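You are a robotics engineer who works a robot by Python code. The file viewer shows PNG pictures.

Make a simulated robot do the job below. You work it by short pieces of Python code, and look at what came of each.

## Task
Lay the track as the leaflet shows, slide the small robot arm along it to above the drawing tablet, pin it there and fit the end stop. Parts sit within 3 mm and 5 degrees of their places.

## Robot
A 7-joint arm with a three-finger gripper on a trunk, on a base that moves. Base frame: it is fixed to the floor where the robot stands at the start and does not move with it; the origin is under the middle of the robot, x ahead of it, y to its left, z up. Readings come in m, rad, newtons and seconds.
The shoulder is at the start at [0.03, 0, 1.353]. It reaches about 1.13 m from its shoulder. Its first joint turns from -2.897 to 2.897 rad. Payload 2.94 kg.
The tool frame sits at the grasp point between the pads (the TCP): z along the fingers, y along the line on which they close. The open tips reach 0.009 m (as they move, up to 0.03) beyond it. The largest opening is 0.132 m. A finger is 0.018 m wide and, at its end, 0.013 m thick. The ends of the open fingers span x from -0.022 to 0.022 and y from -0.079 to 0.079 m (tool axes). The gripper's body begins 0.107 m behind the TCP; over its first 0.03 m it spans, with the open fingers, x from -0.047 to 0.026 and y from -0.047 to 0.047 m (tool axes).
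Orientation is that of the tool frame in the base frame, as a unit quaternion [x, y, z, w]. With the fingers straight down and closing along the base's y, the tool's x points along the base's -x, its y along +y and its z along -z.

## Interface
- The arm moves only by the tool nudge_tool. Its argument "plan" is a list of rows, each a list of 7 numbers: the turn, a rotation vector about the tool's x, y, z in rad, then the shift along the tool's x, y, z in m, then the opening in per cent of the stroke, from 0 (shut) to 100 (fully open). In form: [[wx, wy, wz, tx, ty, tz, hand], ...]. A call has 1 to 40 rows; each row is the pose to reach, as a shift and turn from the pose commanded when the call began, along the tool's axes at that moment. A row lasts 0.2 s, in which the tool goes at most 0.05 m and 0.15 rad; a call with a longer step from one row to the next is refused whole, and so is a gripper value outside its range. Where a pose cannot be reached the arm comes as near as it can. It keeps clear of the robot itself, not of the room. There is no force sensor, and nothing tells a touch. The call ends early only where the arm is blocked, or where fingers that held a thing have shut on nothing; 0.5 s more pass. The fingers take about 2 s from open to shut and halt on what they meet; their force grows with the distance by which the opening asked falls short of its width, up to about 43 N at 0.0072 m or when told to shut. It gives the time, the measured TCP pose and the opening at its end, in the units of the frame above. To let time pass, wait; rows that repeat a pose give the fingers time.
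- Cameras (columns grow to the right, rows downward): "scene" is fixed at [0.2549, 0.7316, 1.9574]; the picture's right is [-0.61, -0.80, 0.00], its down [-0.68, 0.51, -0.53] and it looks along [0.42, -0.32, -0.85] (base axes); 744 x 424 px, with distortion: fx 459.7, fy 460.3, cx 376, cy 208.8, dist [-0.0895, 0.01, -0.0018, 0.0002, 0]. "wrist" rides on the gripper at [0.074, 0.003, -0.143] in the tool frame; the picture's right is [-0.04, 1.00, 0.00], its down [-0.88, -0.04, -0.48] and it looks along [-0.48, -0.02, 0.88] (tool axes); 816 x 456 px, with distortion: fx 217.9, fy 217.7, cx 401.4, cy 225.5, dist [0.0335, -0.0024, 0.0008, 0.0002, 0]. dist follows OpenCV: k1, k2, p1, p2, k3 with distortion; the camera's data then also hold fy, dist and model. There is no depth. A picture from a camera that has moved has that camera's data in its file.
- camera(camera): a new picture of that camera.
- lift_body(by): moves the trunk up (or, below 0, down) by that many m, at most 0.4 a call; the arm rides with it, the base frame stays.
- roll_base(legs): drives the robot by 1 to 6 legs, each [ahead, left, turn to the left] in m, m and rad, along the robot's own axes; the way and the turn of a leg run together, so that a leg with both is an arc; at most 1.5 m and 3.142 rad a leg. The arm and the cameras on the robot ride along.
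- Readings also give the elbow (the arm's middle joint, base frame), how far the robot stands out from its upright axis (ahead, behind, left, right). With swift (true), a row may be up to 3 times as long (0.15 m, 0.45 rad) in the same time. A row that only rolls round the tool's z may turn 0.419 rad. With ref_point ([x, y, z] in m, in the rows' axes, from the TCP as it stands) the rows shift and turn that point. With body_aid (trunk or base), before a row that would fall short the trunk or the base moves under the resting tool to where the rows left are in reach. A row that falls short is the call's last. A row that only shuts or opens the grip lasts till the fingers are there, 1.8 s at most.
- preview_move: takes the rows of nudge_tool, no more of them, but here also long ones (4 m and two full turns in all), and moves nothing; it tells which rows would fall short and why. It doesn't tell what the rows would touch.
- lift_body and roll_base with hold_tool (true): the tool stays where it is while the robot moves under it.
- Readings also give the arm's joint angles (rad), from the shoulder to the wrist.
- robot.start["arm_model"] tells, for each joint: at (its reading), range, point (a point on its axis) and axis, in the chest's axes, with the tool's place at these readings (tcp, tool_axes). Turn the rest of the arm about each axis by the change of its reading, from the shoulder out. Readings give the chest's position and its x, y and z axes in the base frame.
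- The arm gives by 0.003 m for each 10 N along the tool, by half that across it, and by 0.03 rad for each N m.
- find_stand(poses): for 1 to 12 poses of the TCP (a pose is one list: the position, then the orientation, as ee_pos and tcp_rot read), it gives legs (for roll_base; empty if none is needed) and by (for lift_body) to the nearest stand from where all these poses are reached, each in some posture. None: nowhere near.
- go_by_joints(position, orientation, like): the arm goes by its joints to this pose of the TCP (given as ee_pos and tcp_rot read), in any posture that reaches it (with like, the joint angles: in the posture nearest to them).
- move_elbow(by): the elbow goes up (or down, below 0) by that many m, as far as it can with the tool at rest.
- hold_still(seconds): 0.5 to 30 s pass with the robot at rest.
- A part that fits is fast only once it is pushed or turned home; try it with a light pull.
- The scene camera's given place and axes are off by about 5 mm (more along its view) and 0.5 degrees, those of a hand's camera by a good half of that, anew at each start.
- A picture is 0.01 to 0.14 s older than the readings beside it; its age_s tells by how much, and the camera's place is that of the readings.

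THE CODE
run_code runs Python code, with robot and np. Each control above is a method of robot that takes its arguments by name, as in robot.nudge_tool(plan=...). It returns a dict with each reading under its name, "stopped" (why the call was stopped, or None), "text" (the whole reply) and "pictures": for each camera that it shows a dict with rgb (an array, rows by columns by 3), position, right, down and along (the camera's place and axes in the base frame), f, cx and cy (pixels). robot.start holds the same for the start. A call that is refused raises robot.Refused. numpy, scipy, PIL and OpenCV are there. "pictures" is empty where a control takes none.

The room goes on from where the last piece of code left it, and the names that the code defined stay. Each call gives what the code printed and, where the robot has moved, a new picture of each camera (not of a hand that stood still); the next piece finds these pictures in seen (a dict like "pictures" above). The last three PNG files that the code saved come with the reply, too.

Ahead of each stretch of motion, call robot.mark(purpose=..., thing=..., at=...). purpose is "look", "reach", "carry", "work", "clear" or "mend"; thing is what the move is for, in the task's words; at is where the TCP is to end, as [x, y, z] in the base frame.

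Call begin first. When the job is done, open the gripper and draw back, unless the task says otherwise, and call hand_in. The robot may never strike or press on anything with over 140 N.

Request:
begin()

```text
The code runs in /workdir/runs/start0.
time_s: 0.0
ee_pos: [0.4555, -0.2833, 1.1997]
tcp_rot: [0.0, 1.0, 0.001, 0.0]
width: 0.1321
joint angles: [0.59, 0.148, 0.426, 1.803, 0.002, 0.764, -0.592]
elbow: [0.1874, -0.1048, 1.7397]
trunk travel left (down, up): [-0.416, 0.124]
robot x, y, heading: [-0.0006, 0.0009, -0.001]
stands out: [0.521, 0.27, 0.293, 0.371]
chest position: [0.0041, -0.0018, 1.3521]
chest axes: [[1.0, 0.0, -0.0036], [0.0, 1.0, 0.0011], [0.0036, -0.0011, 1.0]]
at 0 s; pictures: scene, wrist
```

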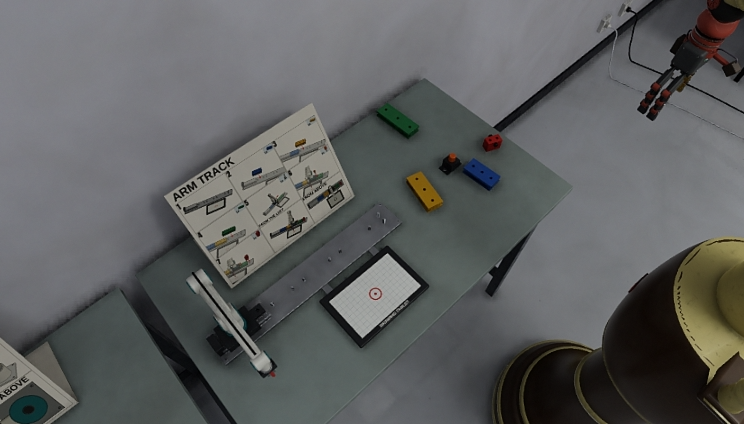

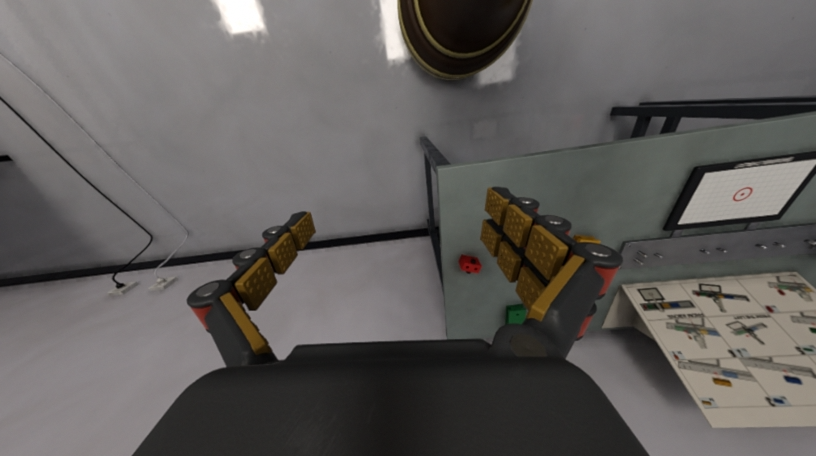

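```python
import cv2, json
from PIL import Image
S=robot.start
print(S.keys())
print({k:v for k,v in S.items() if k not in('pictures',)})
for n,p in S['pictures'].items():
    print(n,{k:v for k,v in p.items() if k!='rgb'})
def crop(img,x0,y0,x1,y1,s,name):
    c=img[y0:y1,x0:x1]
    c=cv2.resize(c,None,fx=s,fy=s,interpolation=cv2.INTER_CUBIC)
    Image.fromarray(c).save(name)
sc=S['pictures']['scene']['rgb']
crop(sc,155,95,365,295,6,'a.png')
crop(sc,360,90,520,230,7,'b.png')
crop(sc,175,190,440,390,5,'c.png')
```

```text
dict_keys(['stopped', 'text', 'time_s', 'ee_pos', 'tcp_rot', 'width', 'joint angles', 'elbow', 'trunk travel left (down, up)', 'robot x, y, heading', 'stands out', 'chest position', 'chest axes', 'pictures', 'arm_model'])
{'stopped': None, 'text': 'time_s: 0.0\nee_pos: [0.4555, -0.2833, 1.1997]\ntcp_rot: [0.0, 1.0, 0.001, 0.0]\nwidth: 0.1321\njoint angles: [0.59, 0.148, 0.426, 1.803, 0.002, 0.764, -0.592]\nelbow: [0.1874, -0.1048, 1.7397]\ntrunk travel left (down, up): [-0.416, 0.124]\nrobot x, y, heading: [-0.0006, 0.0009, -0.001]\nstands out: [0.521, 0.27, 0.293, 0.371]\nchest position: [0.0041, -0.0018, 1.3521]\nchest axes: [[1.0, 0.0, -0.0036], [0.0, 1.0, 0.0011], [0.0036, -0.0011, 1.0]]', 'time_s': 0.0, 'ee_pos': [0.4555, -0.2833, 1.1997], 'tcp_rot': [0.0, 1.0, 0.001, 0.0], 'width': 0.1321, 'joint angles': [0.59, 0.148, 0.426, 1.803, 0.002, 0.764, -0.592], 'elbow': [0.1874, -0.1048, 1.7397], 'trunk travel left (down, up)': [-0.416, 0.124], 'robot x, y, heading': [-0.0006, 0.0009, -0.001], 'stands out': [0.521, 0.27, 0.293, 0.371], 'chest position': [0.0041, -0.0018, 1.3521], 'chest axes': [[1.0, 0.0, -0.0036], [0.0, 1.0, 0.0011], [0.0036, -0.0011, 1.0]], 'arm_model': {'at': [0.59027, 0.14835, 0.42516, 1.8024, 0.00192, 0.76358, -0.59167], 'range':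 [[-2.86234, 2.86234], [-1.46608, 2.05949], [-0.45379, 1.65806], [0.03491, 2.56563], [-2.86234, 2.86234], [-2.00713, 2.00713], [-3.00197, 3.00197]], 'point': [[0.0258, 0.0012, -0.1768], [0.0252, 0.0014, 0.0012], [0.0518, -0.0167, 0.2224], [0.181, -0.1035, 0.3883], [0.2822, -0.1712, 0.3223], [0.4446, -0.2797, 0.1206], [0.445, -0.2798, 0.0506]], 'axis': [[0.0036, -0.0011, -1.0], [0.5566, 0.8308, 0.0011], [0.5566, 0.8308, 0.0011], [0.5566, 0.8308, 0.0011], [0.5784, -0.3866, -0.7184], [0.5578, 0.83, 0.0024], [0.0061, -0.0012, -1.0]], 'slides': [False, False, False, False, False, False, False], 'tcp': [0.4462, -0.2801, -0.1474], 'tool_axes': [[-1.0, 0.0, -0.0061], [0.0, 1.0, -0.0012], [0.0061, -0.0012, -1.0]]}}
scene {'position': array([0.2549, 0.7316, 1.9574]), 'right': array([-0.6062, -0.7953,  0.    ]), 'down': array([-0.6755,  0.5149, -0.5277]), 'along': array([ 0.4197, -0.3199, -0.8494]), 'f': 459.7, 'cx': 376.0, 'cy': 208.8, 'fy': 460.3, 'dist': array([-0.0895,  0.01  , -0.0018,  0.0002,  0.    ]), 'model': 'radial', 'age_s': 0.098}
wrist {'position': array([ 0.3821, -0.2806,  1.342 ]), 'right': array([0.0419, 0.9992, 0.0022]), 'down': array([ 0.879 , -0.038 ,  0.4753]), 'along': array([ 0.475 , -0.018 , -0.8798]), 'f': 217.9, 'cx': 401.4, 'cy': 225.5, 'fy': 217.7, 'dist': array([ 0.0335, -0.0024,  0.0008,  0.0002,  0.    ]), 'model': 'radial', 'age_s': 0.031}
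at 0 s; pictures: a.png, b.png, c.png
```

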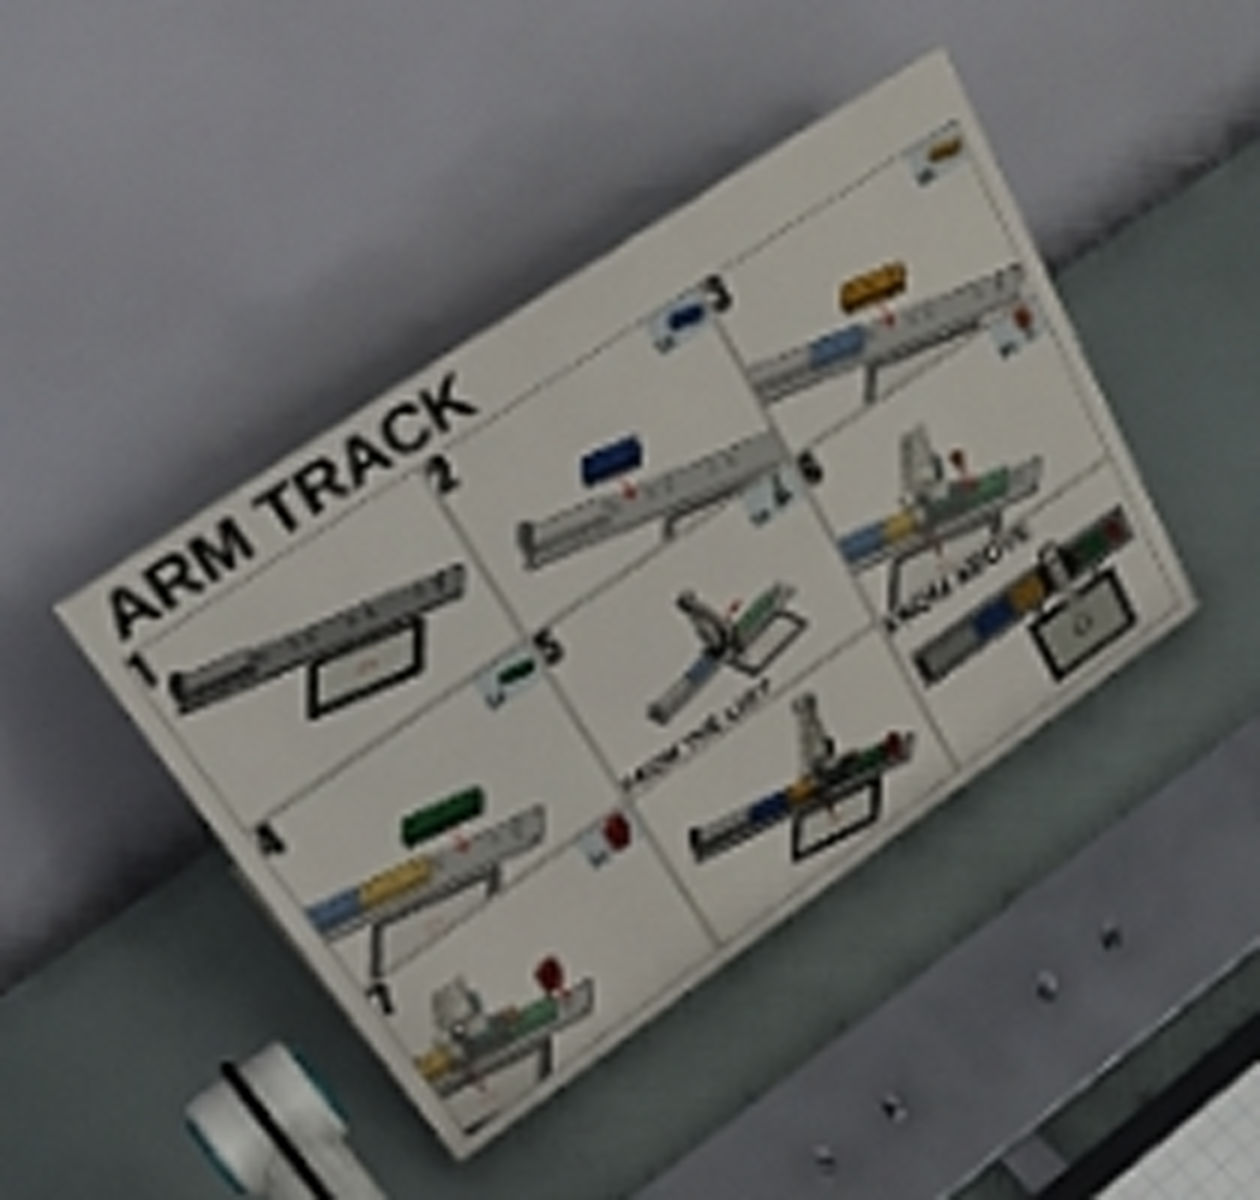

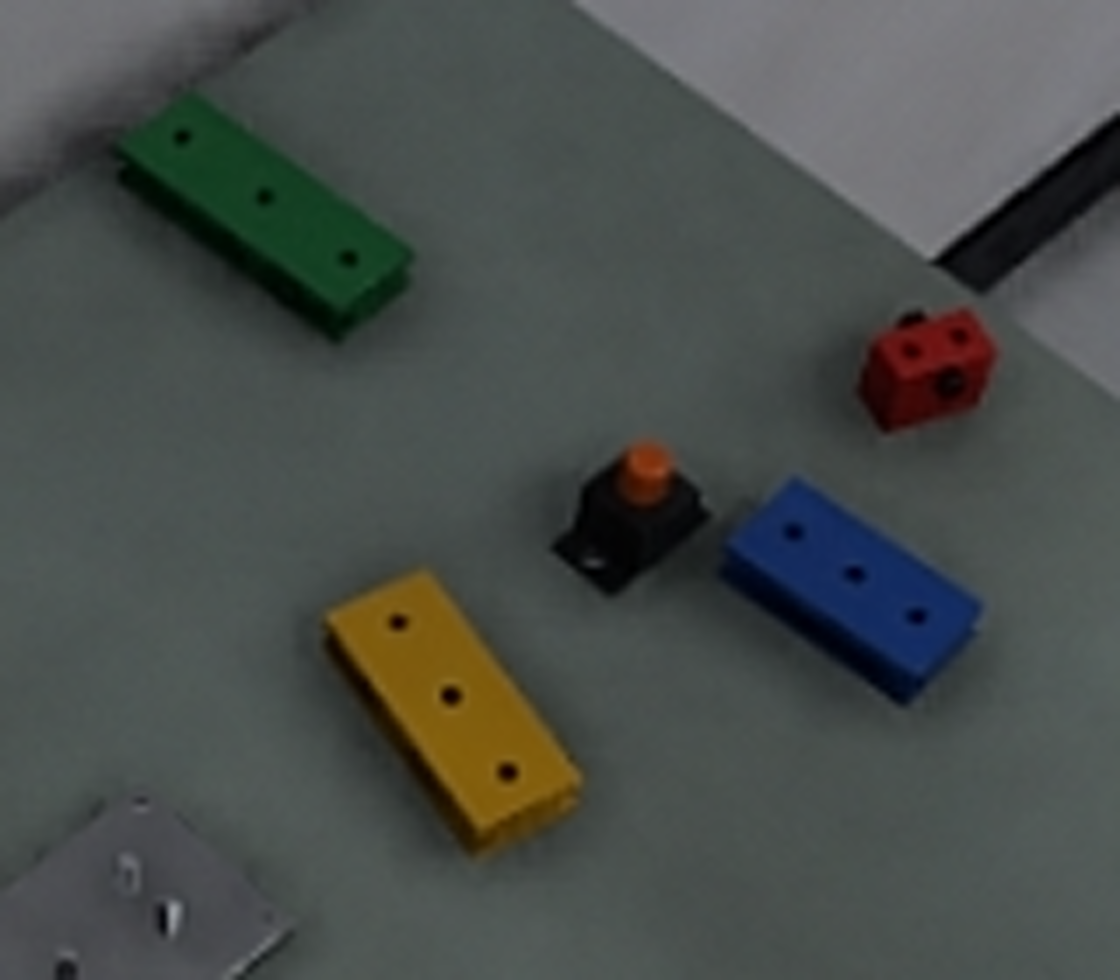

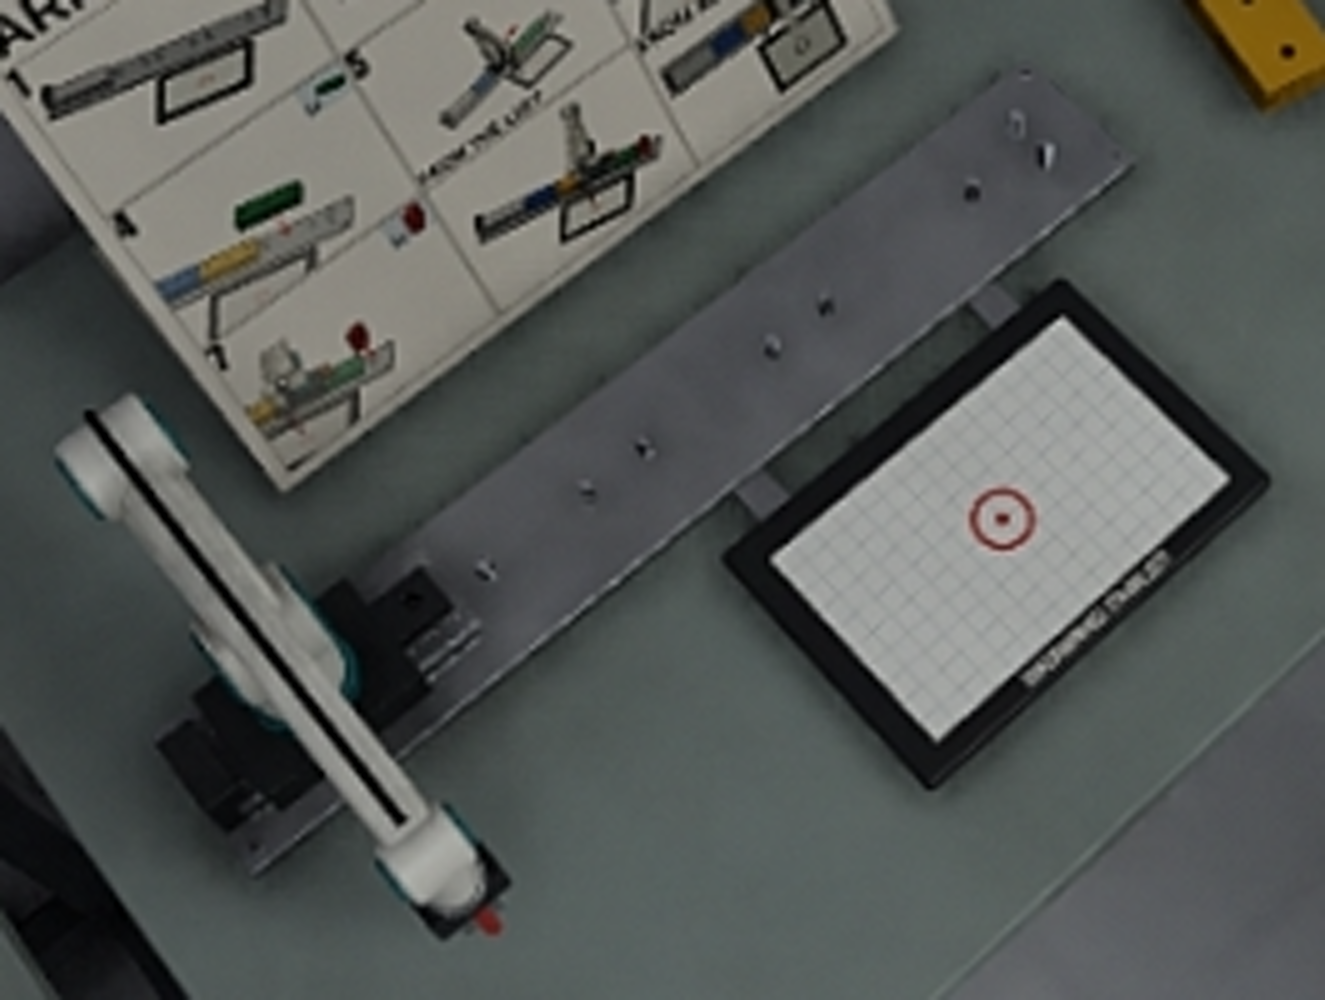

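```python
from scipy.spatial.transform import Rotation as Rot
def avg(cam,n=8):
    ims=[];p=None
    for i in range(n):
        r=robot.camera(camera=cam); p=r['pictures'][cam]; ims.append(p['rgb'].astype(np.float32))
    p=dict(p); p['f32']=np.mean(ims,0); p['rgb']=np.clip(p['f32']+.5,0,255).astype(np.uint8); p['r']={k:v for k,v in r.items() if k!='pictures'}
    return p
sc0=avg('scene',12); wr0=avg('wrist',12)
print(sc0['r'])
print(wr0['position'],wr0['right'],wr0['down'],wr0['along'])
def gam(img,g=0.6): return (255*(img.astype(np.float32)/255)**g).clip(0,255).astype(np.uint8)
def crop(img,x0,y0,x1,y1,s,name,g=1.0,grid=10):
    c=img[y0:y1,x0:x1].astype(np.float32)
    c=cv2.resize(c,None,fx=s,fy=s,interpolation=cv2.INTER_CUBIC).clip(0,255)
    c=gam(c,g).copy()
    if grid:
        for x in range((x0//grid+1)*grid,x1,grid):
            X=int((x-x0+.5)*s); cv2.line(c,(X,0),(X,8),(255,255,0),1); cv2.putText(c,str(x),(X-12,20),0,0.35,(255,255,0),1)
        for y in range((y0//grid+1)*grid,y1,grid):
            Y=int((y-y0+.5)*s); cv2.line(c,(0,Y),(8,Y),(255,255,0),1); cv2.putText(c,str(y),(10,Y+4),0,0.35,(255,255,0),1)
    Image.fromarray(c).save(name)
crop(wr0['f32'],600,140,816,440,4,'a.png',0.8)
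crop(wr0['f32'],420,140,640,350,5,'b.png',0.8)
crop(sc0['f32'],180,255,300,385,9,'c.png',0.55)
```

```text
{'stopped': None, 'text': 'taken', 'taken': ''}
[ 0.3821 -0.2806  1.342 ] [0.0419 0.9992 0.0022] [ 0.879  -0.038   0.4753] [ 0.475  -0.018  -0.8798]
at 0 s; pictures: a.png, b.png, c.png
```

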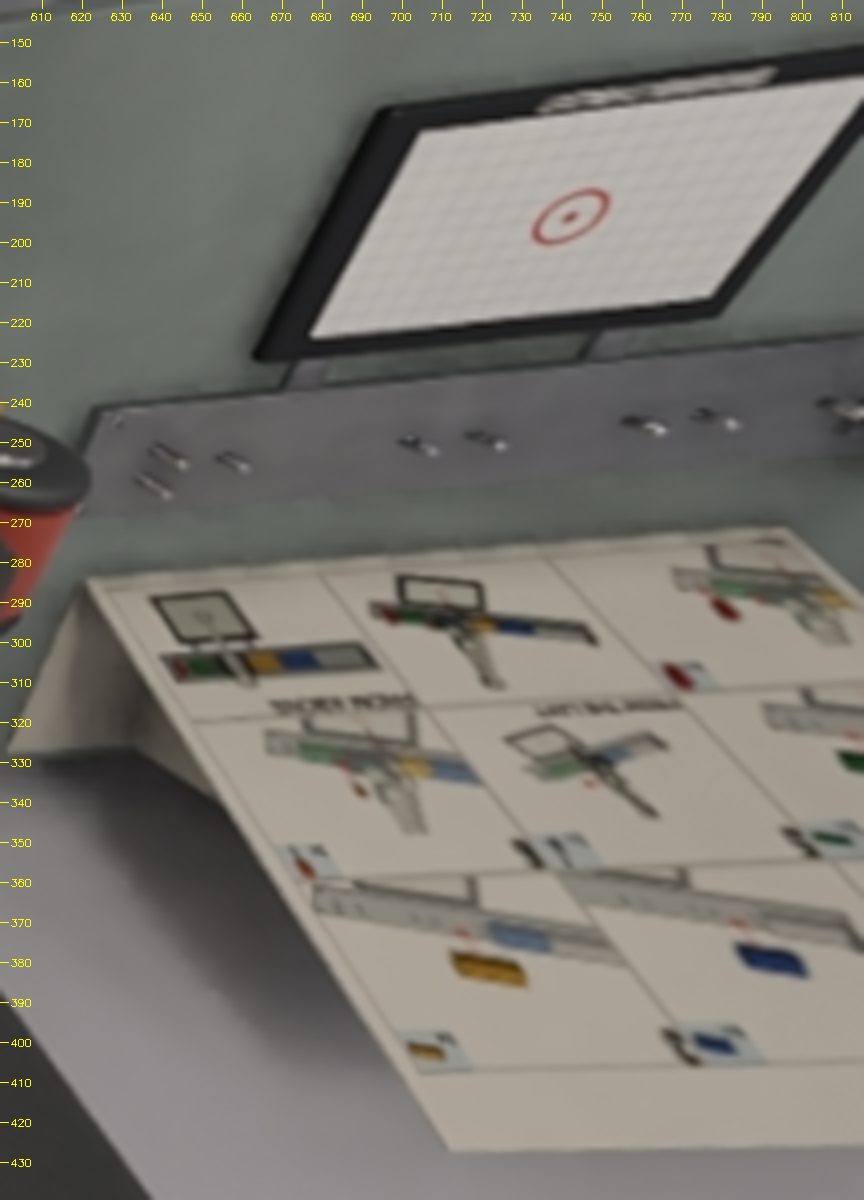

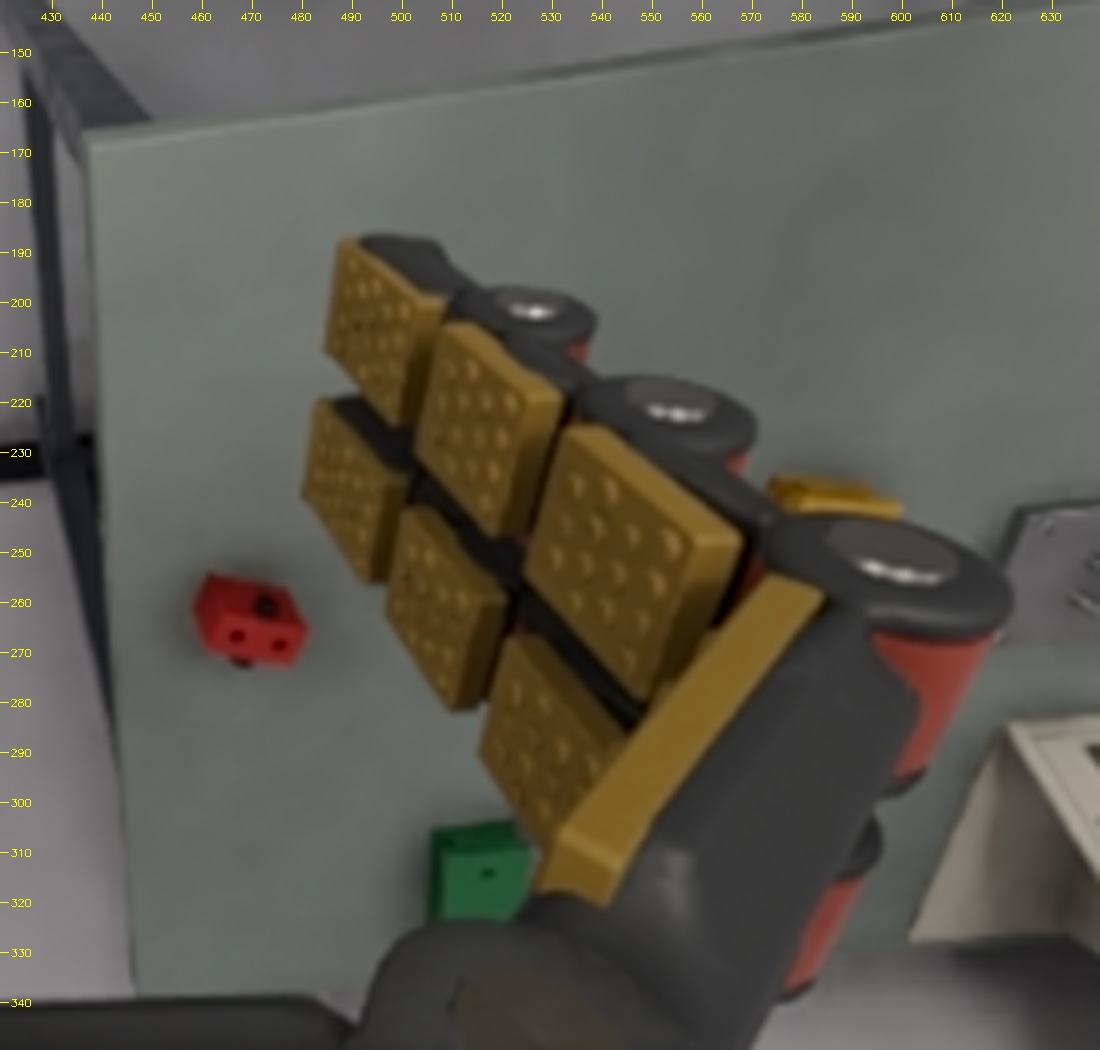

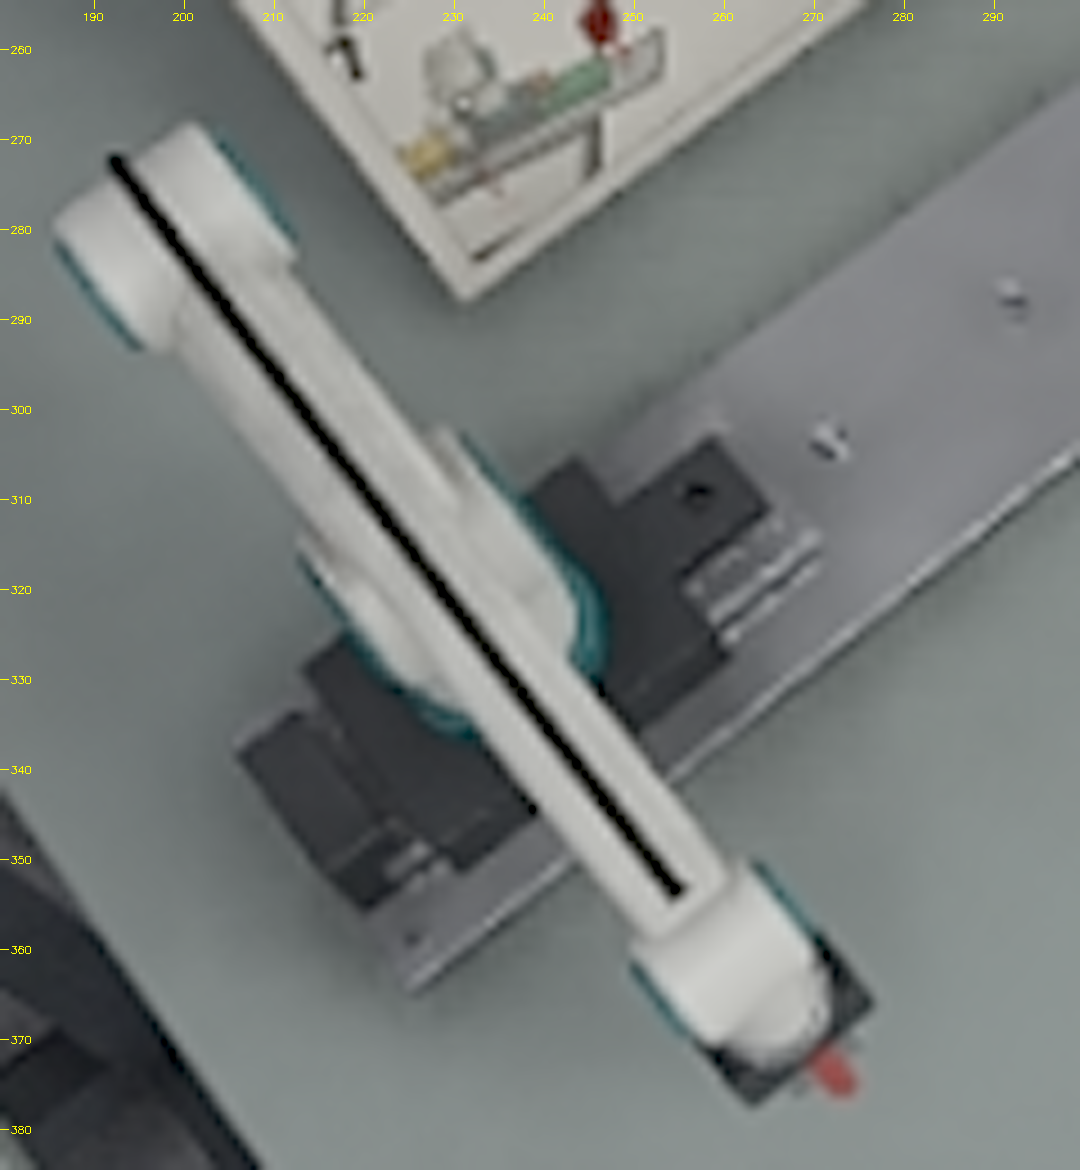

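```python
def K(p): return np.array([[p['f'],0,p['cx']],[0,p['fy'],p['cy']],[0,0,1.]])
def Rc(p):
    M=np.array([p['right'],p['down'],p['along']]).T
    u,s,vt=np.linalg.svd(M); return u@vt
def ray(p,uv):
    n=cv2.undistortPointsIter(np.array(uv,float).reshape(-1,1,2),K(p),np.array(p['dist']),None,None,(3,100,1e-10)).reshape(-1,2)
    d=np.c_[n,np.ones(len(n))]@Rc(p).T
    d/=np.linalg.norm(d,axis=1)[:,None]
    return d[0] if np.ndim(uv)==1 else d
def proj(p,X):
    X=np.array(X,float); Y=(X.reshape(-1,3)-p['position'])@Rc(p)
    uv=cv2.projectPoints(Y,np.zeros(3),np.zeros(3),K(p),np.array(p['dist']))[0].reshape(-1,2)
    return uv[0] if X.ndim==1 else uv
def onz(p,uv,z):
    d=ray(p,uv); o=np.array(p['position'])
    if d.ndim==1: return o+d*(z-o[2])/d[2]
    return o+d*((z-o[2])/d[:,2])[:,None]
def tri(*obs):
    A=np.zeros((3,3));b=np.zeros(3)
    for p,uv in obs:
        d=ray(p,uv);M=np.eye(3)-np.outer(d,d);A+=M;b+=M@p['position']
    X=np.linalg.solve(A,b)
    return X,[np.round(proj(p,X)-uv,1) for p,uv in obs]
np.set_printoptions(precision=4,suppress=True,linewidth=160)
def cs(x,y,x0,y0,s): return [x0+x/s-.5,y0+y/s-.5]
pairs={'target':(cs(1002,519,175,190,5),cs(570,217,600,140,4)),
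'tabR_far':(cs(1063,316,175,190,5),cs(309,338,600,140,4)),
'tabR_near':(cs(1230,479,175,190,5),cs(420,131,600,140,4)),
'tabL_far':(cs(770,560,175,190,5),cs(711,297,600,140,4)),
'plateRnear':(cs(1135,158,175,190,5),cs(95,409,600,140,4)),
'redhole1':(cs(911,350,360,90,7),cs(279,645,420,140,5)),
'redhole2':(cs(959,335,360,90,7),cs(237,636,420,140,5)),
'greenhole':(cs(348,258,360,90,7),cs(488,873,420,140,5)),
'tablecorner':([572,186],cs(87,146,420,140,5)),
'leafR':(cs(1198,604,155,95,6),cs(84,579,600,140,4)),
'leafL':(cs(460,1162,155,95,6),cs(788,528,600,140,4)),
'leafTopR':(cs(942,46,155,95,6),cs(450,1151,600,140,4)),
}
for k,(a,b) in pairs.items(): print(k,*tri((sc0,a),(wr0,b)))
```

```text
target [0.5981 0.4722 0.8556] [array([0.4, 0.7]), array([-0.3,  0.9])]
tabR_far [0.6701 0.3771 0.8561] [array([0.3, 0.5]), array([-0.1,  0.6])]
tabR_near [0.5444 0.3659 0.8552] [array([0.5, 0.7]), array([-0.3,  1. ])]
tabL_far [0.6515 0.5787 0.8561] [array([0.3, 0.5]), array([-0.2,  0.7])]
plateRnear [0.7235 0.2835 0.8502] [array([0.5, 1. ]), array([-0.2,  1.2])]
redhole1 [ 0.7709 -0.0988  0.8833] [array([0.2, 0.6]), array([-0.1,  0.7])]
redhole2 [ 0.764  -0.1217  0.8835] [array([0.2, 0.7]), array([-0.1,  0.8])]
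greenhole [0.9687 0.0558 0.8695] [array([0.1, 0.8]), array([-0.1,  0.8])]
tablecorner [ 0.5109 -0.2037  0.8417] [array([0.5, 0.7]), array([-0. ,  1.1])]
leafR [0.8732 0.338  0.8499] [array([0.4, 1.2]), array([-0.1,  1.2])]
leafL [0.8343 0.76   0.8502] [array([0.4, 0.8]), array([-0.1,  0.9])]
leafTopR [1.0226 0.3522 1.1125] [array([0.1, 0.9]), array([0.2, 1.3])]
at 0 s; pictures: none, as the robot has not moved
```

```python
def ortho(p,xr,yr,z,res,name,g=0.7,step=0.02,marks=None):
    # image: up = +x, right = -y
    xs=np.arange(xr[1],xr[0],-res); ys=np.arange(yr[1],yr[0],-res)
    X,Y=np.meshgrid(xs,ys,indexing='ij')
    P=np.stack([X,Y,np.full_like(X,z)],-1).reshape(-1,3)
    uv=fproj(p,P).reshape(len(xs),len(ys),2).astype(np.float32)
    im=cv2.remap(p.get('f32',p['rgb']).astype(np.float32),uv[...,0],uv[...,1],cv2.INTER_CUBIC).clip(0,255)
    c=gam(im,g).copy()
    for x in np.arange(np.ceil(xr[0]/step)*step,xr[1],step):
        r=int(round((xr[1]-x)/res)); cv2.line(c,(0,r),(10,r),(255,255,0),1); cv2.putText(c,'%.3f'%x,(12,r+4),0,0.35,(255,255,0),1)
    for y in np.arange(np.ceil(yr[0]/step)*step,yr[1],step):
        r=int(round((yr[1]-y)/res)); cv2.line(c,(r,0),(r,10),(255,255,0),1); cv2.putText(c,'%.2f'%y,(r-14,22),0,0.35,(255,255,0),1)
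    if marks is not None:
        for m in marks: cv2.drawMarker(c,(int(round((yr[1]-m[1])/res)),int(round((xr[1]-m[0])/res))),(255,0,255),cv2.MARKER_CROSS,9,1)
    if name: Image.fromarray(c).save(name)
    return im
def fproj(p,P):
    Y=(np.asarray(P,float).reshape(-1,3)-p['position'])@Rc(p)
    x=Y[:,0]/Y[:,2];y=Y[:,1]/Y[:,2];k1,k2,p1,p2,k3=p['dist'];r2=x*x+y*y
    f=1+k1*r2+k2*r2*r2+k3*r2**3
    xd=x*f+2*p1*x*y+p2*(r2+2*x*x);yd=y*f+p1*(r2+2*y*y)+2*p2*x*y
    return np.c_[p['f']*xd+p['cx'],p['fy']*yd+p['cy']]
def planeview(p,O,U,V,res,name,g=0.8):
    nu=int(np.linalg.norm(U)/res);nv=int(np.linalg.norm(V)/res)
    a,b=np.meshgrid(np.linspace(0,1,nu),np.linspace(0,1,nv))
    P=O+a[...,None]*U+b[...,None]*V
    uv=fproj(p,P).reshape(nv,nu,2).astype(np.float32)
    im=cv2.remap(p.get('f32',p['rgb']).astype(np.float32),uv[...,0],uv[...,1],cv2.INTER_CUBIC).clip(0,255)
    if name: Image.fromarray(gam(im,g)).save(name)
    return im
ortho(sc0,(0.65,1.12),(-0.2,0.3),0.868,0.0005,'a.png')
ortho(sc0,(0.48,0.9),(0.25,0.95),0.851,0.0005,'b.png')
LR=np.array([0.8732,0.338,0.8499]);LL=np.array([0.8343,0.76,0.8502]);TR=np.array([1.0226,0.3522,1.1125])
planeview(sc0,LL+TR-LR,LR-LL,LR-TR,0.0003,'c.png');
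```

```text
at 0 s; pictures: a.png, b.png, c.png
```

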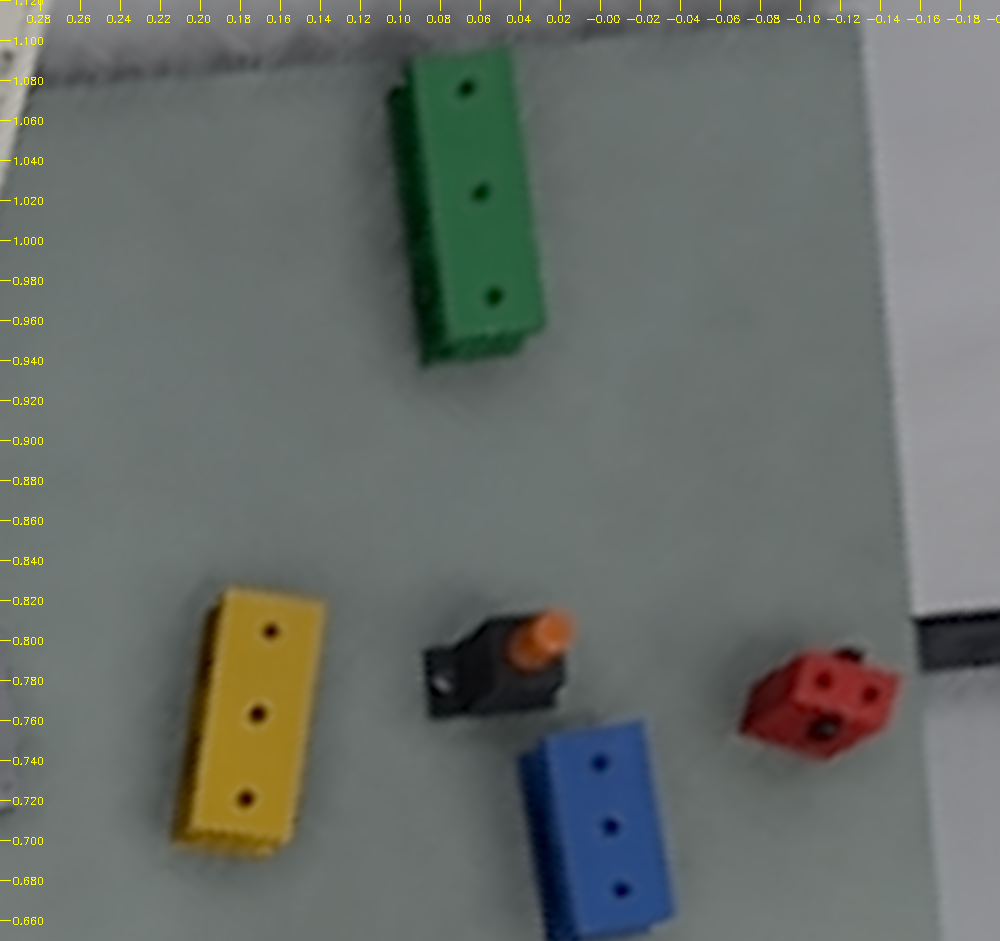

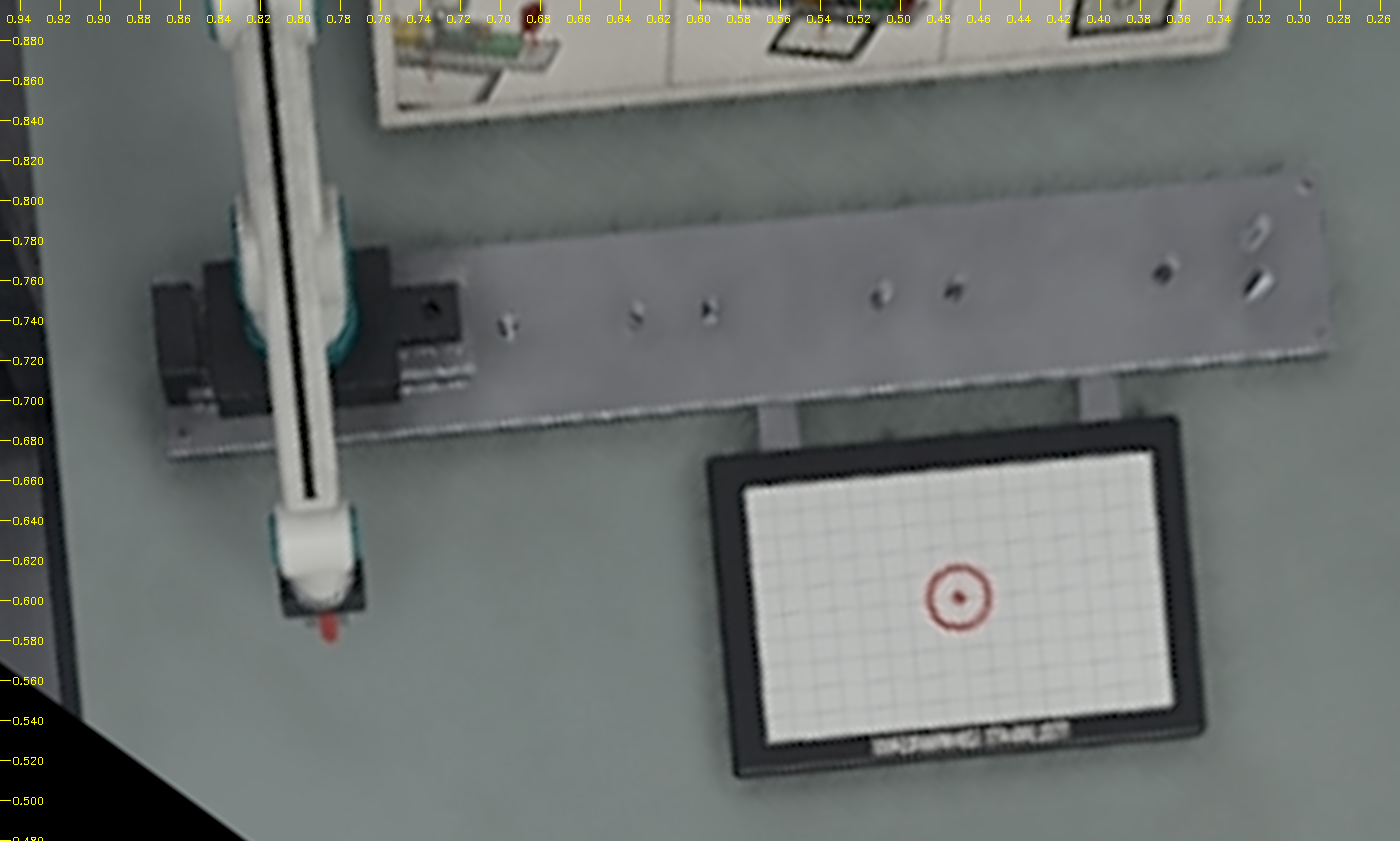

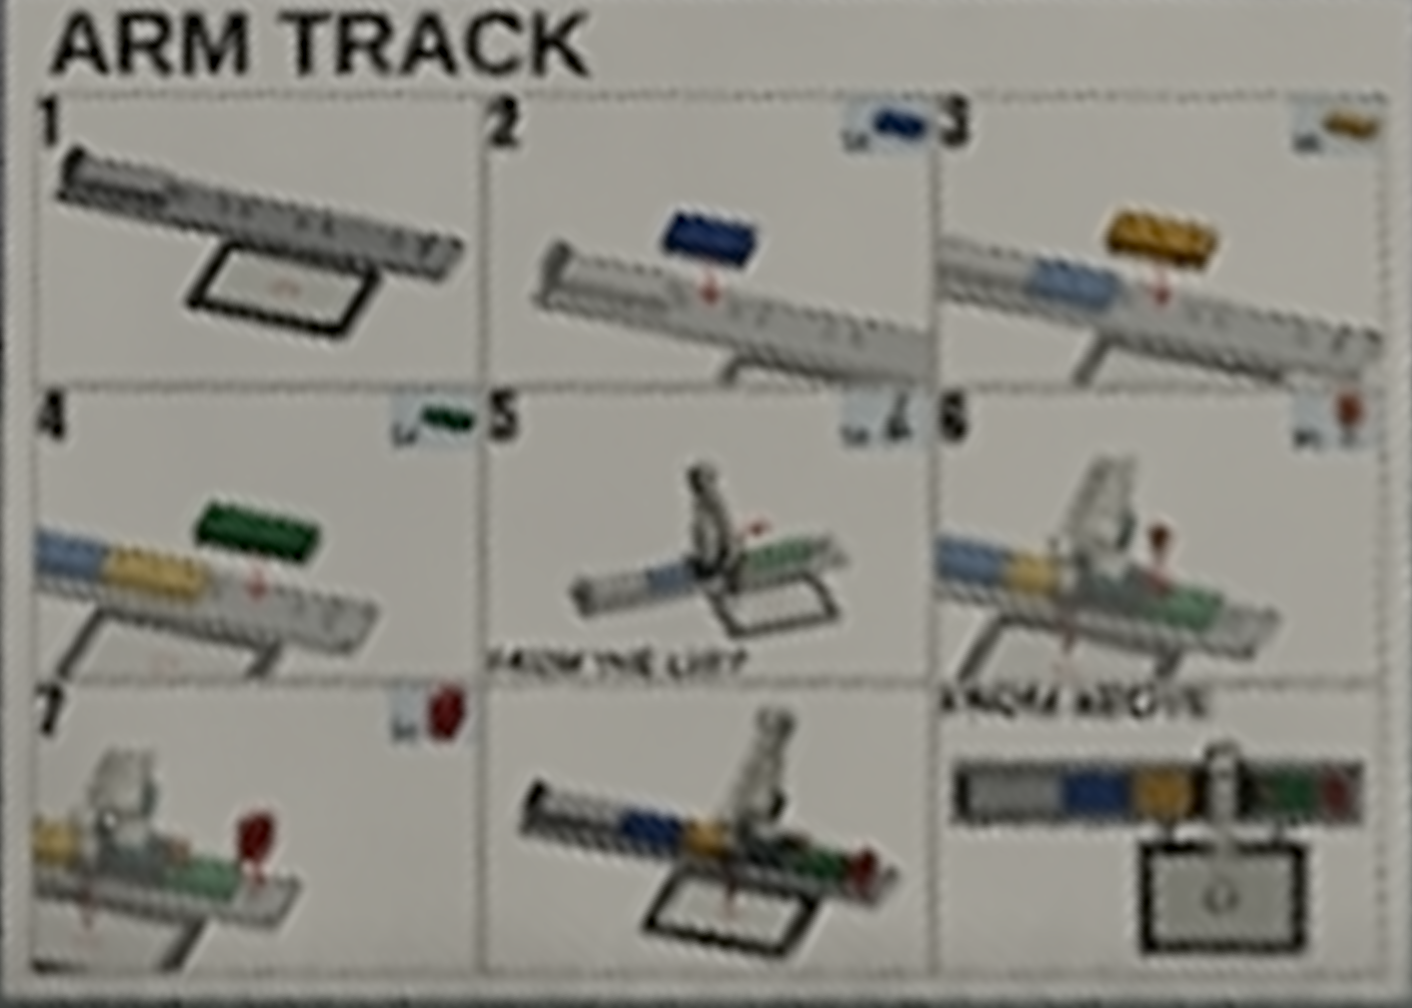

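```python
def Rdown(yaw):  # yaw 0: tool x = -X, tool y = +Y
    return Rot.from_euler('z',yaw)*Rot.from_quat([0,1,0,0])
d=np.radians
def P7(p,yaw): return list(map(float,p))+list(map(float,Rdown(d(yaw)).as_quat()))
poses={'blue':P7([0.707,-0.005,0.877],9),'yel':P7([0.763,0.171,0.877],-8.5),'green':P7([1.024,0.06,0.877],7.5),
'pin':P7([0.78,0.05,0.91],94),'red':P7([0.768,-0.11,0.89],-17),'bluep':P7([0.74,0.664,0.885],94.6),'car':P7([0.73,0.80,0.9],94.6),'greenup':P7([1.024,0.06,0.95],7.5)}
def fs(names):
    r=robot.find_stand(poses=[poses[n] for n in names]); print(names,r['text'])
fs(list(poses))
fs(['blue','yel','pin','red','bluep'])
fs(['blue','yel','pin','red','bluep','car'])
fs(['blue','yel','pin','red','bluep','green'])
fs(['green'])
print(onz(sc0,[[572,186],[330,421],[425,78]],0.843))
crop(sc0['f32'],440,150,744,424,4,'a.png',0.5)
crop(wr0['f32'],360,0,700,200,4,'b.png',0.6)
```

```text
['blue', 'yel', 'green', 'pin', 'red', 'bluep', 'car', 'greenup'] legs: [[0.375, 0.225, 0.0]]
by: 0.0
['blue', 'yel', 'pin', 'red', 'bluep'] legs: [[0.225, 0.225, 0.0]]
by: 0.0
['blue', 'yel', 'pin', 'red', 'bluep', 'car'] legs: [[0.3, 0.3, 0.0]]
by: 0.0
['blue', 'yel', 'pin', 'red', 'bluep', 'green'] legs: [[0.375, 0.15, 0.0]]
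by: 0.0
['green'] legs: [[0.375, 0.15, 0.0]]
by: 0.0
[[ 0.5132 -0.2031  0.843 ]
 [ 0.4203  0.7361  0.843 ]
 [ 1.129  -0.15    0.843 ]]
at 0 s; pictures: scene, wrist, a.png, b.png
```

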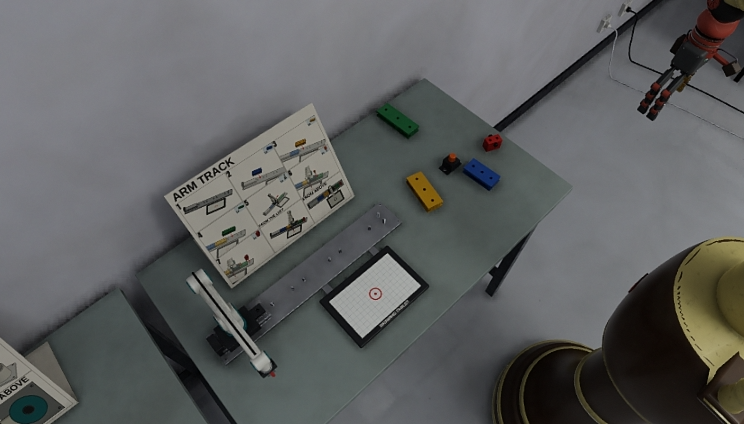

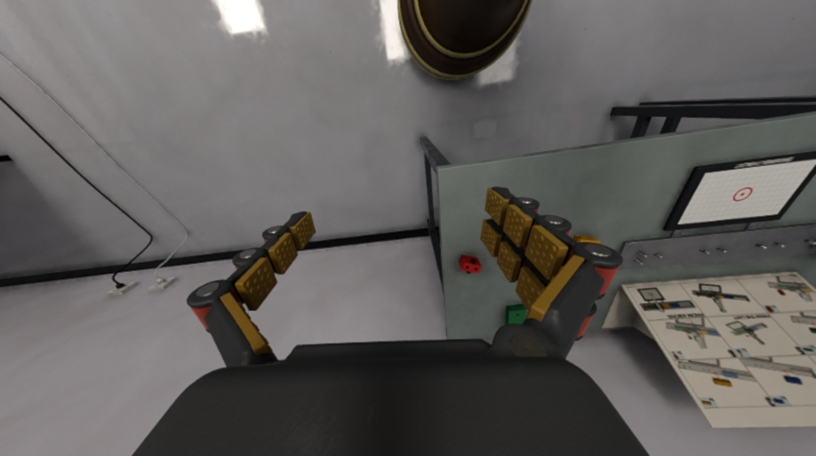

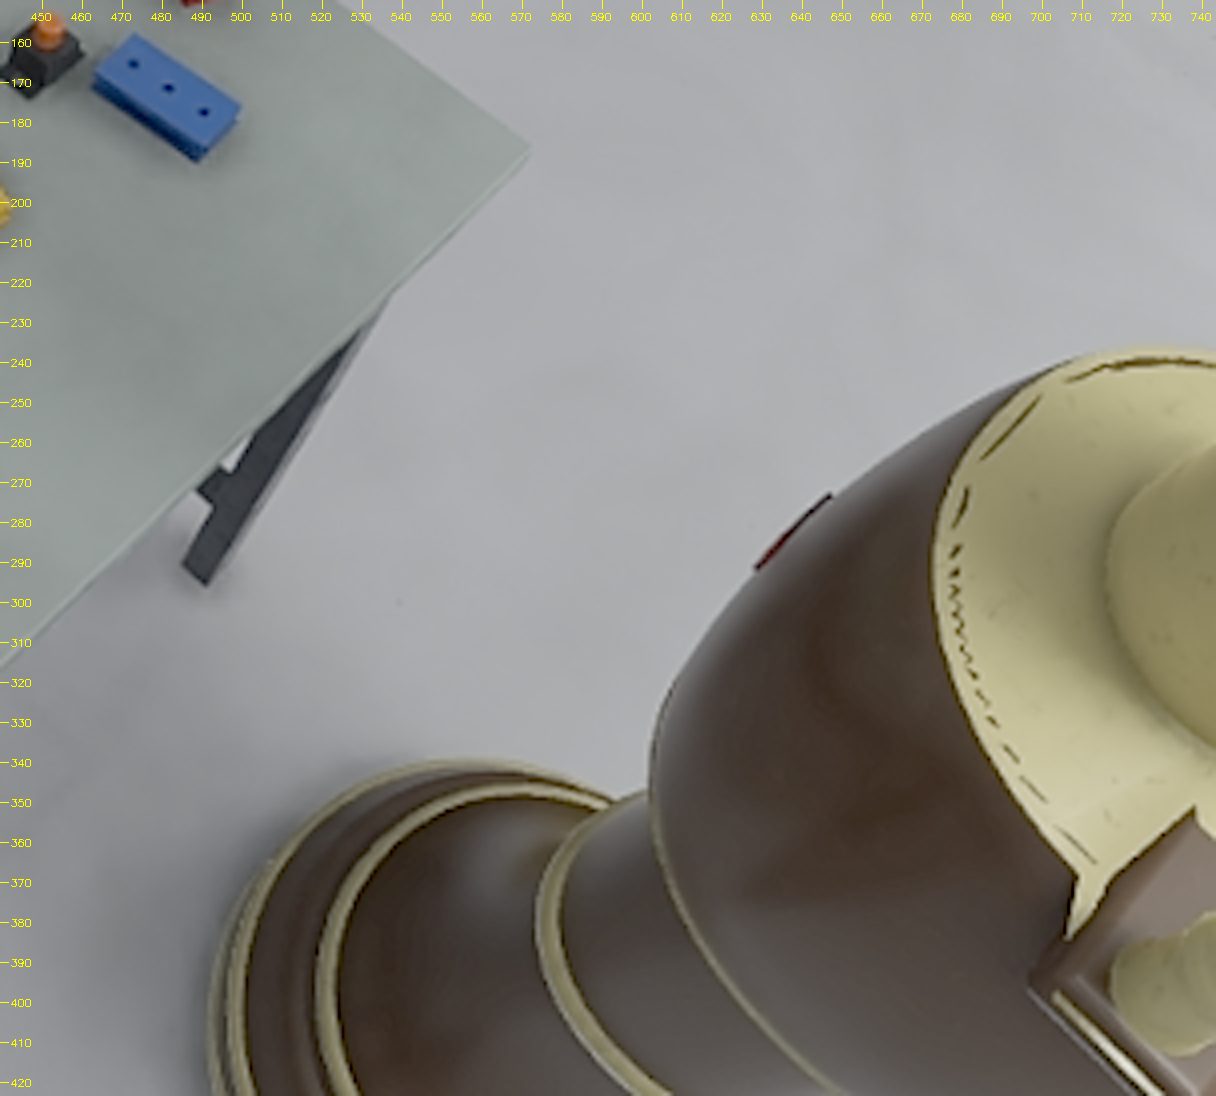

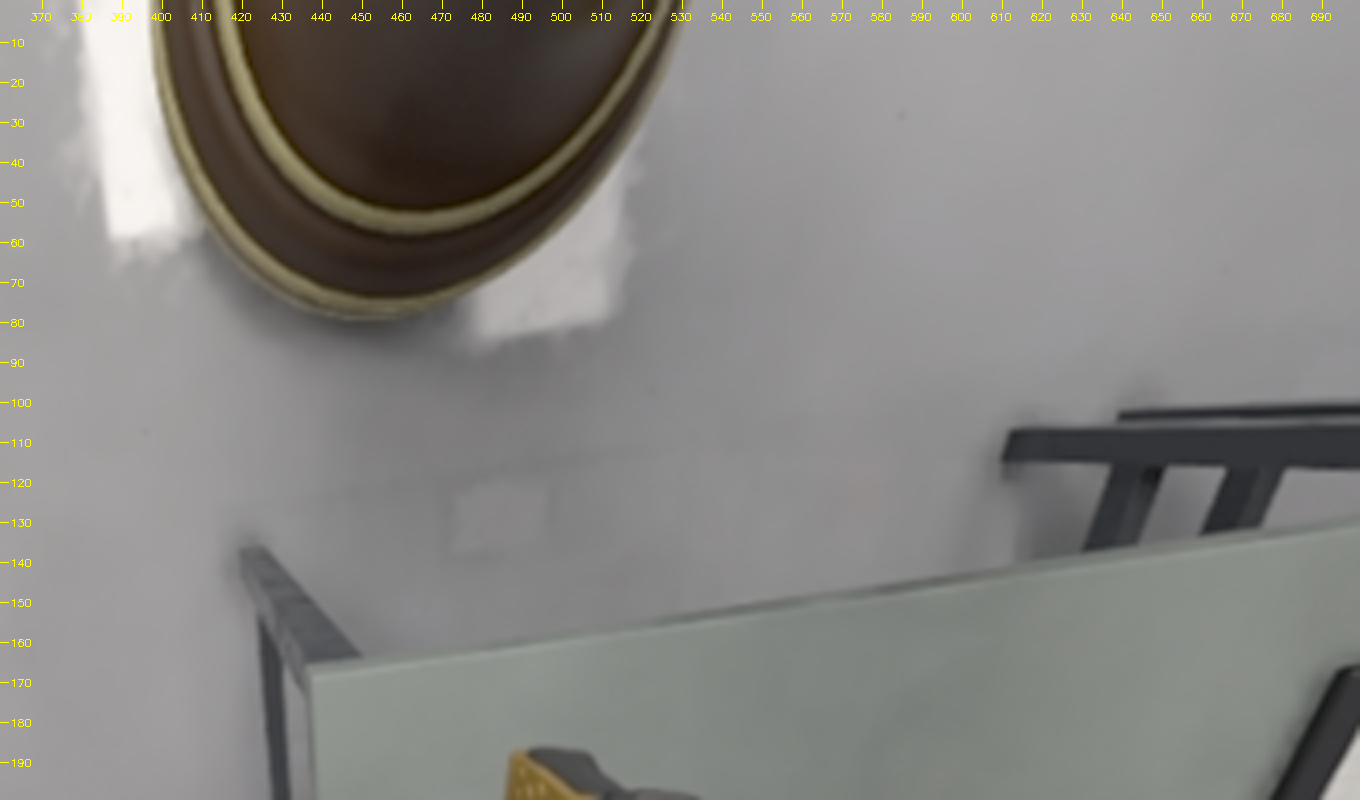

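```python
AM=S['arm_model']; at=np.array(AM['at']); rng=np.array(AM['range']); pts=np.array(AM['point']); axs=np.array(AM['axis']); axs/=np.linalg.norm(axs,axis=1)[:,None]
tcp0=np.array(AM['tcp']); Rt0=Rot.from_matrix(np.array(AM['tool_axes']).T).as_matrix()
def fk(q,allp=False):
    R=np.eye(3);t=np.zeros(3);L=[]
    for i in range(7):
        L.append(R@pts[i]+t)
        Ri=Rot.from_rotvec(axs[i]*(q[i]-at[i])).as_matrix()
        t=R@(pts[i]-Ri@pts[i])+t; R=R@Ri
    return (R@tcp0+t,R@Rt0,np.array(L)) if allp else (R@tcp0+t,R@Rt0)
from scipy.optimize import least_squares
def ik(p,R,chest,q0=None):
    q0=at if q0 is None else q0
    def f(q):
        a,B=fk(q); return np.r_[(a+chest-p),0.3*Rot.from_matrix(B@R.T).as_rotvec(),1e-3*(q-q0)]
    s=least_squares(f,np.clip(q0,rng[:,0]+1e-3,rng[:,1]-1e-3),bounds=(rng[:,0],rng[:,1])); return s.x,np.linalg.norm(s.fun[:6])
for ch in ([0.25,0.25,1.352],[0.25,0.25,1.2],[0.28,0.28,1.2],[0.25,0.3,1.1]):
    print(ch)
    for n,P in poses.items():
        q,e=ik(np.array(P[:3]),Rot.from_quat(P[3:]).as_matrix(),np.array(ch)); print('  ',n,q.round(2),round(e,4))
# silhouette -> radius
for uv in [(602+0,780),(610,700),(660,615),(750,540),(850,470),(1000,390),(535,930),(560,860),(640,800),(210,1000),(320,950),(935,560)]:
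    u=cs(*(uv if uv[0]!=602 else (650,780)),440,150,4); dd=ray(sc0,u); o=sc0['position']
    t=-(o[:2]@dd[:2])/(dd[:2]@dd[:2]); X=o+t*dd; print(uv,'z',round(X[2],3),'r',round(np.linalg.norm(X[:2]),3))
```

```text
[0.25, 0.25, 1.352]
   blue [ 0.54  0.68  0.67  1.57 -0.    0.23 -0.69] 0.0
   yel [ 0.16  0.67  0.68  1.58  0.    0.22 -0.02] 0.0
   green [ 0.25  1.3   0.18  0.85  0.    0.82 -0.38] 0.0
   pin [ 0.38  0.68  0.6   1.53 -0.    0.34 -2.02] 0.0
   red [ 0.63  0.85  0.5   1.35 -0.    0.45 -0.33] 0.0
   bluep [-0.73  0.88  0.48  1.32  0.01  0.47 -0.93] 0.0
   car [-0.88  1.06  0.32  1.09  0.01  0.67 -0.78] 0.0
   greenup [ 0.25  1.15  0.2   0.93  0.    0.87 -0.38] 0.0
[0.25, 0.25, 1.2]
   blue [ 0.54  0.38  0.59  1.74 -0.    0.44 -0.69] 0.0
   yel [ 0.16  0.37  0.59  1.76  0.    0.42 -0.02] 0.0
   green [ 0.25  1.03  0.2   0.98  0.    0.94 -0.38] 0.0
   pin [ 0.38  0.41  0.52  1.67 -0.    0.55 -2.02] 0.0
   red [ 0.63  0.58  0.45  1.49 -0.    0.63 -0.33] 0.0
   bluep [-0.73  0.61  0.44  1.46  0.01  0.64 -0.93] 0.0
   car [-0.88  0.81  0.3   1.2   0.    0.83 -0.78] 0.0
   greenup [ 0.25  0.94  0.18  1.    0.    1.03 -0.38] 0.0
[0.28, 0.28, 1.2]
   blue [ 0.62  0.37  0.6   1.76 -0.    0.42 -0.77] 0.0
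   yel [ 0.24  0.33  0.62  1.81  0.    0.39 -0.09] 0.0
   green [ 0.3   0.96  0.24  1.06  0.    0.89 -0.43] 0.0
   pin [ 0.45  0.38  0.53  1.71 -0.    0.53 -2.09] 0.0
   red [ 0.7   0.57  0.46  1.5  -0.    0.62 -0.4 ] 0.0
   bluep [-0.72  0.52  0.49  1.56  0.01  0.57 -0.93] 0.0
   car [-0.88  0.7   0.37  1.33  0.01  0.74 -0.77] 0.0
   greenup [ 0.3   0.87  0.22  1.08  0.    0.98 -0.43] 0.0
[0.25, 0.3, 1.1]
   blue [ 0.62  0.29  0.48  1.73 -0.    0.65 -0.77] 0.0
   yel [ 0.26  0.24  0.5   1.79  0.    0.62 -0.11] 0.0
   green [ 0.31  0.96  0.14  0.95 -0.    1.1  -0.44] 0.0
   pin [ 0.46  0.32  0.42  1.65 -0.    0.75 -2.1 ] 0.0
   red [ 0.7   0.52  0.36  1.44 -0.    0.83 -0.4 ] 0.0
   bluep [-0.66  0.41  0.41  1.58  0.    0.74 -0.99] 0.0
   car [-0.83  0.59  0.31  1.34  0.    0.9  -0.82] 0.0
   greenup [ 0.31  0.9   0.1   0.93 -0.    1.21 -0.44] 0.0
(602, 780) z 0.614 r 0.132
(610, 700) z 0.665 r 0.193
(660, 615) z 0.801 r 0.216
(750, 540) z 0.931 r 0.215
(850, 470) z 1.041 r 0.209
(1000, 390) z 1.162 r 0.192
(535, 930) z 0.281 r 0.08
(560, 860) z 0.409 r 0.118
(640, 800) z 0.581 r 0.124
(210, 1000) z -0.656 r 0.198
(320, 950) z -0.193 r 0.17
(935, 560) z 1.022 r 0.144
at 0 s; pictures: none, as the robot has not moved
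```

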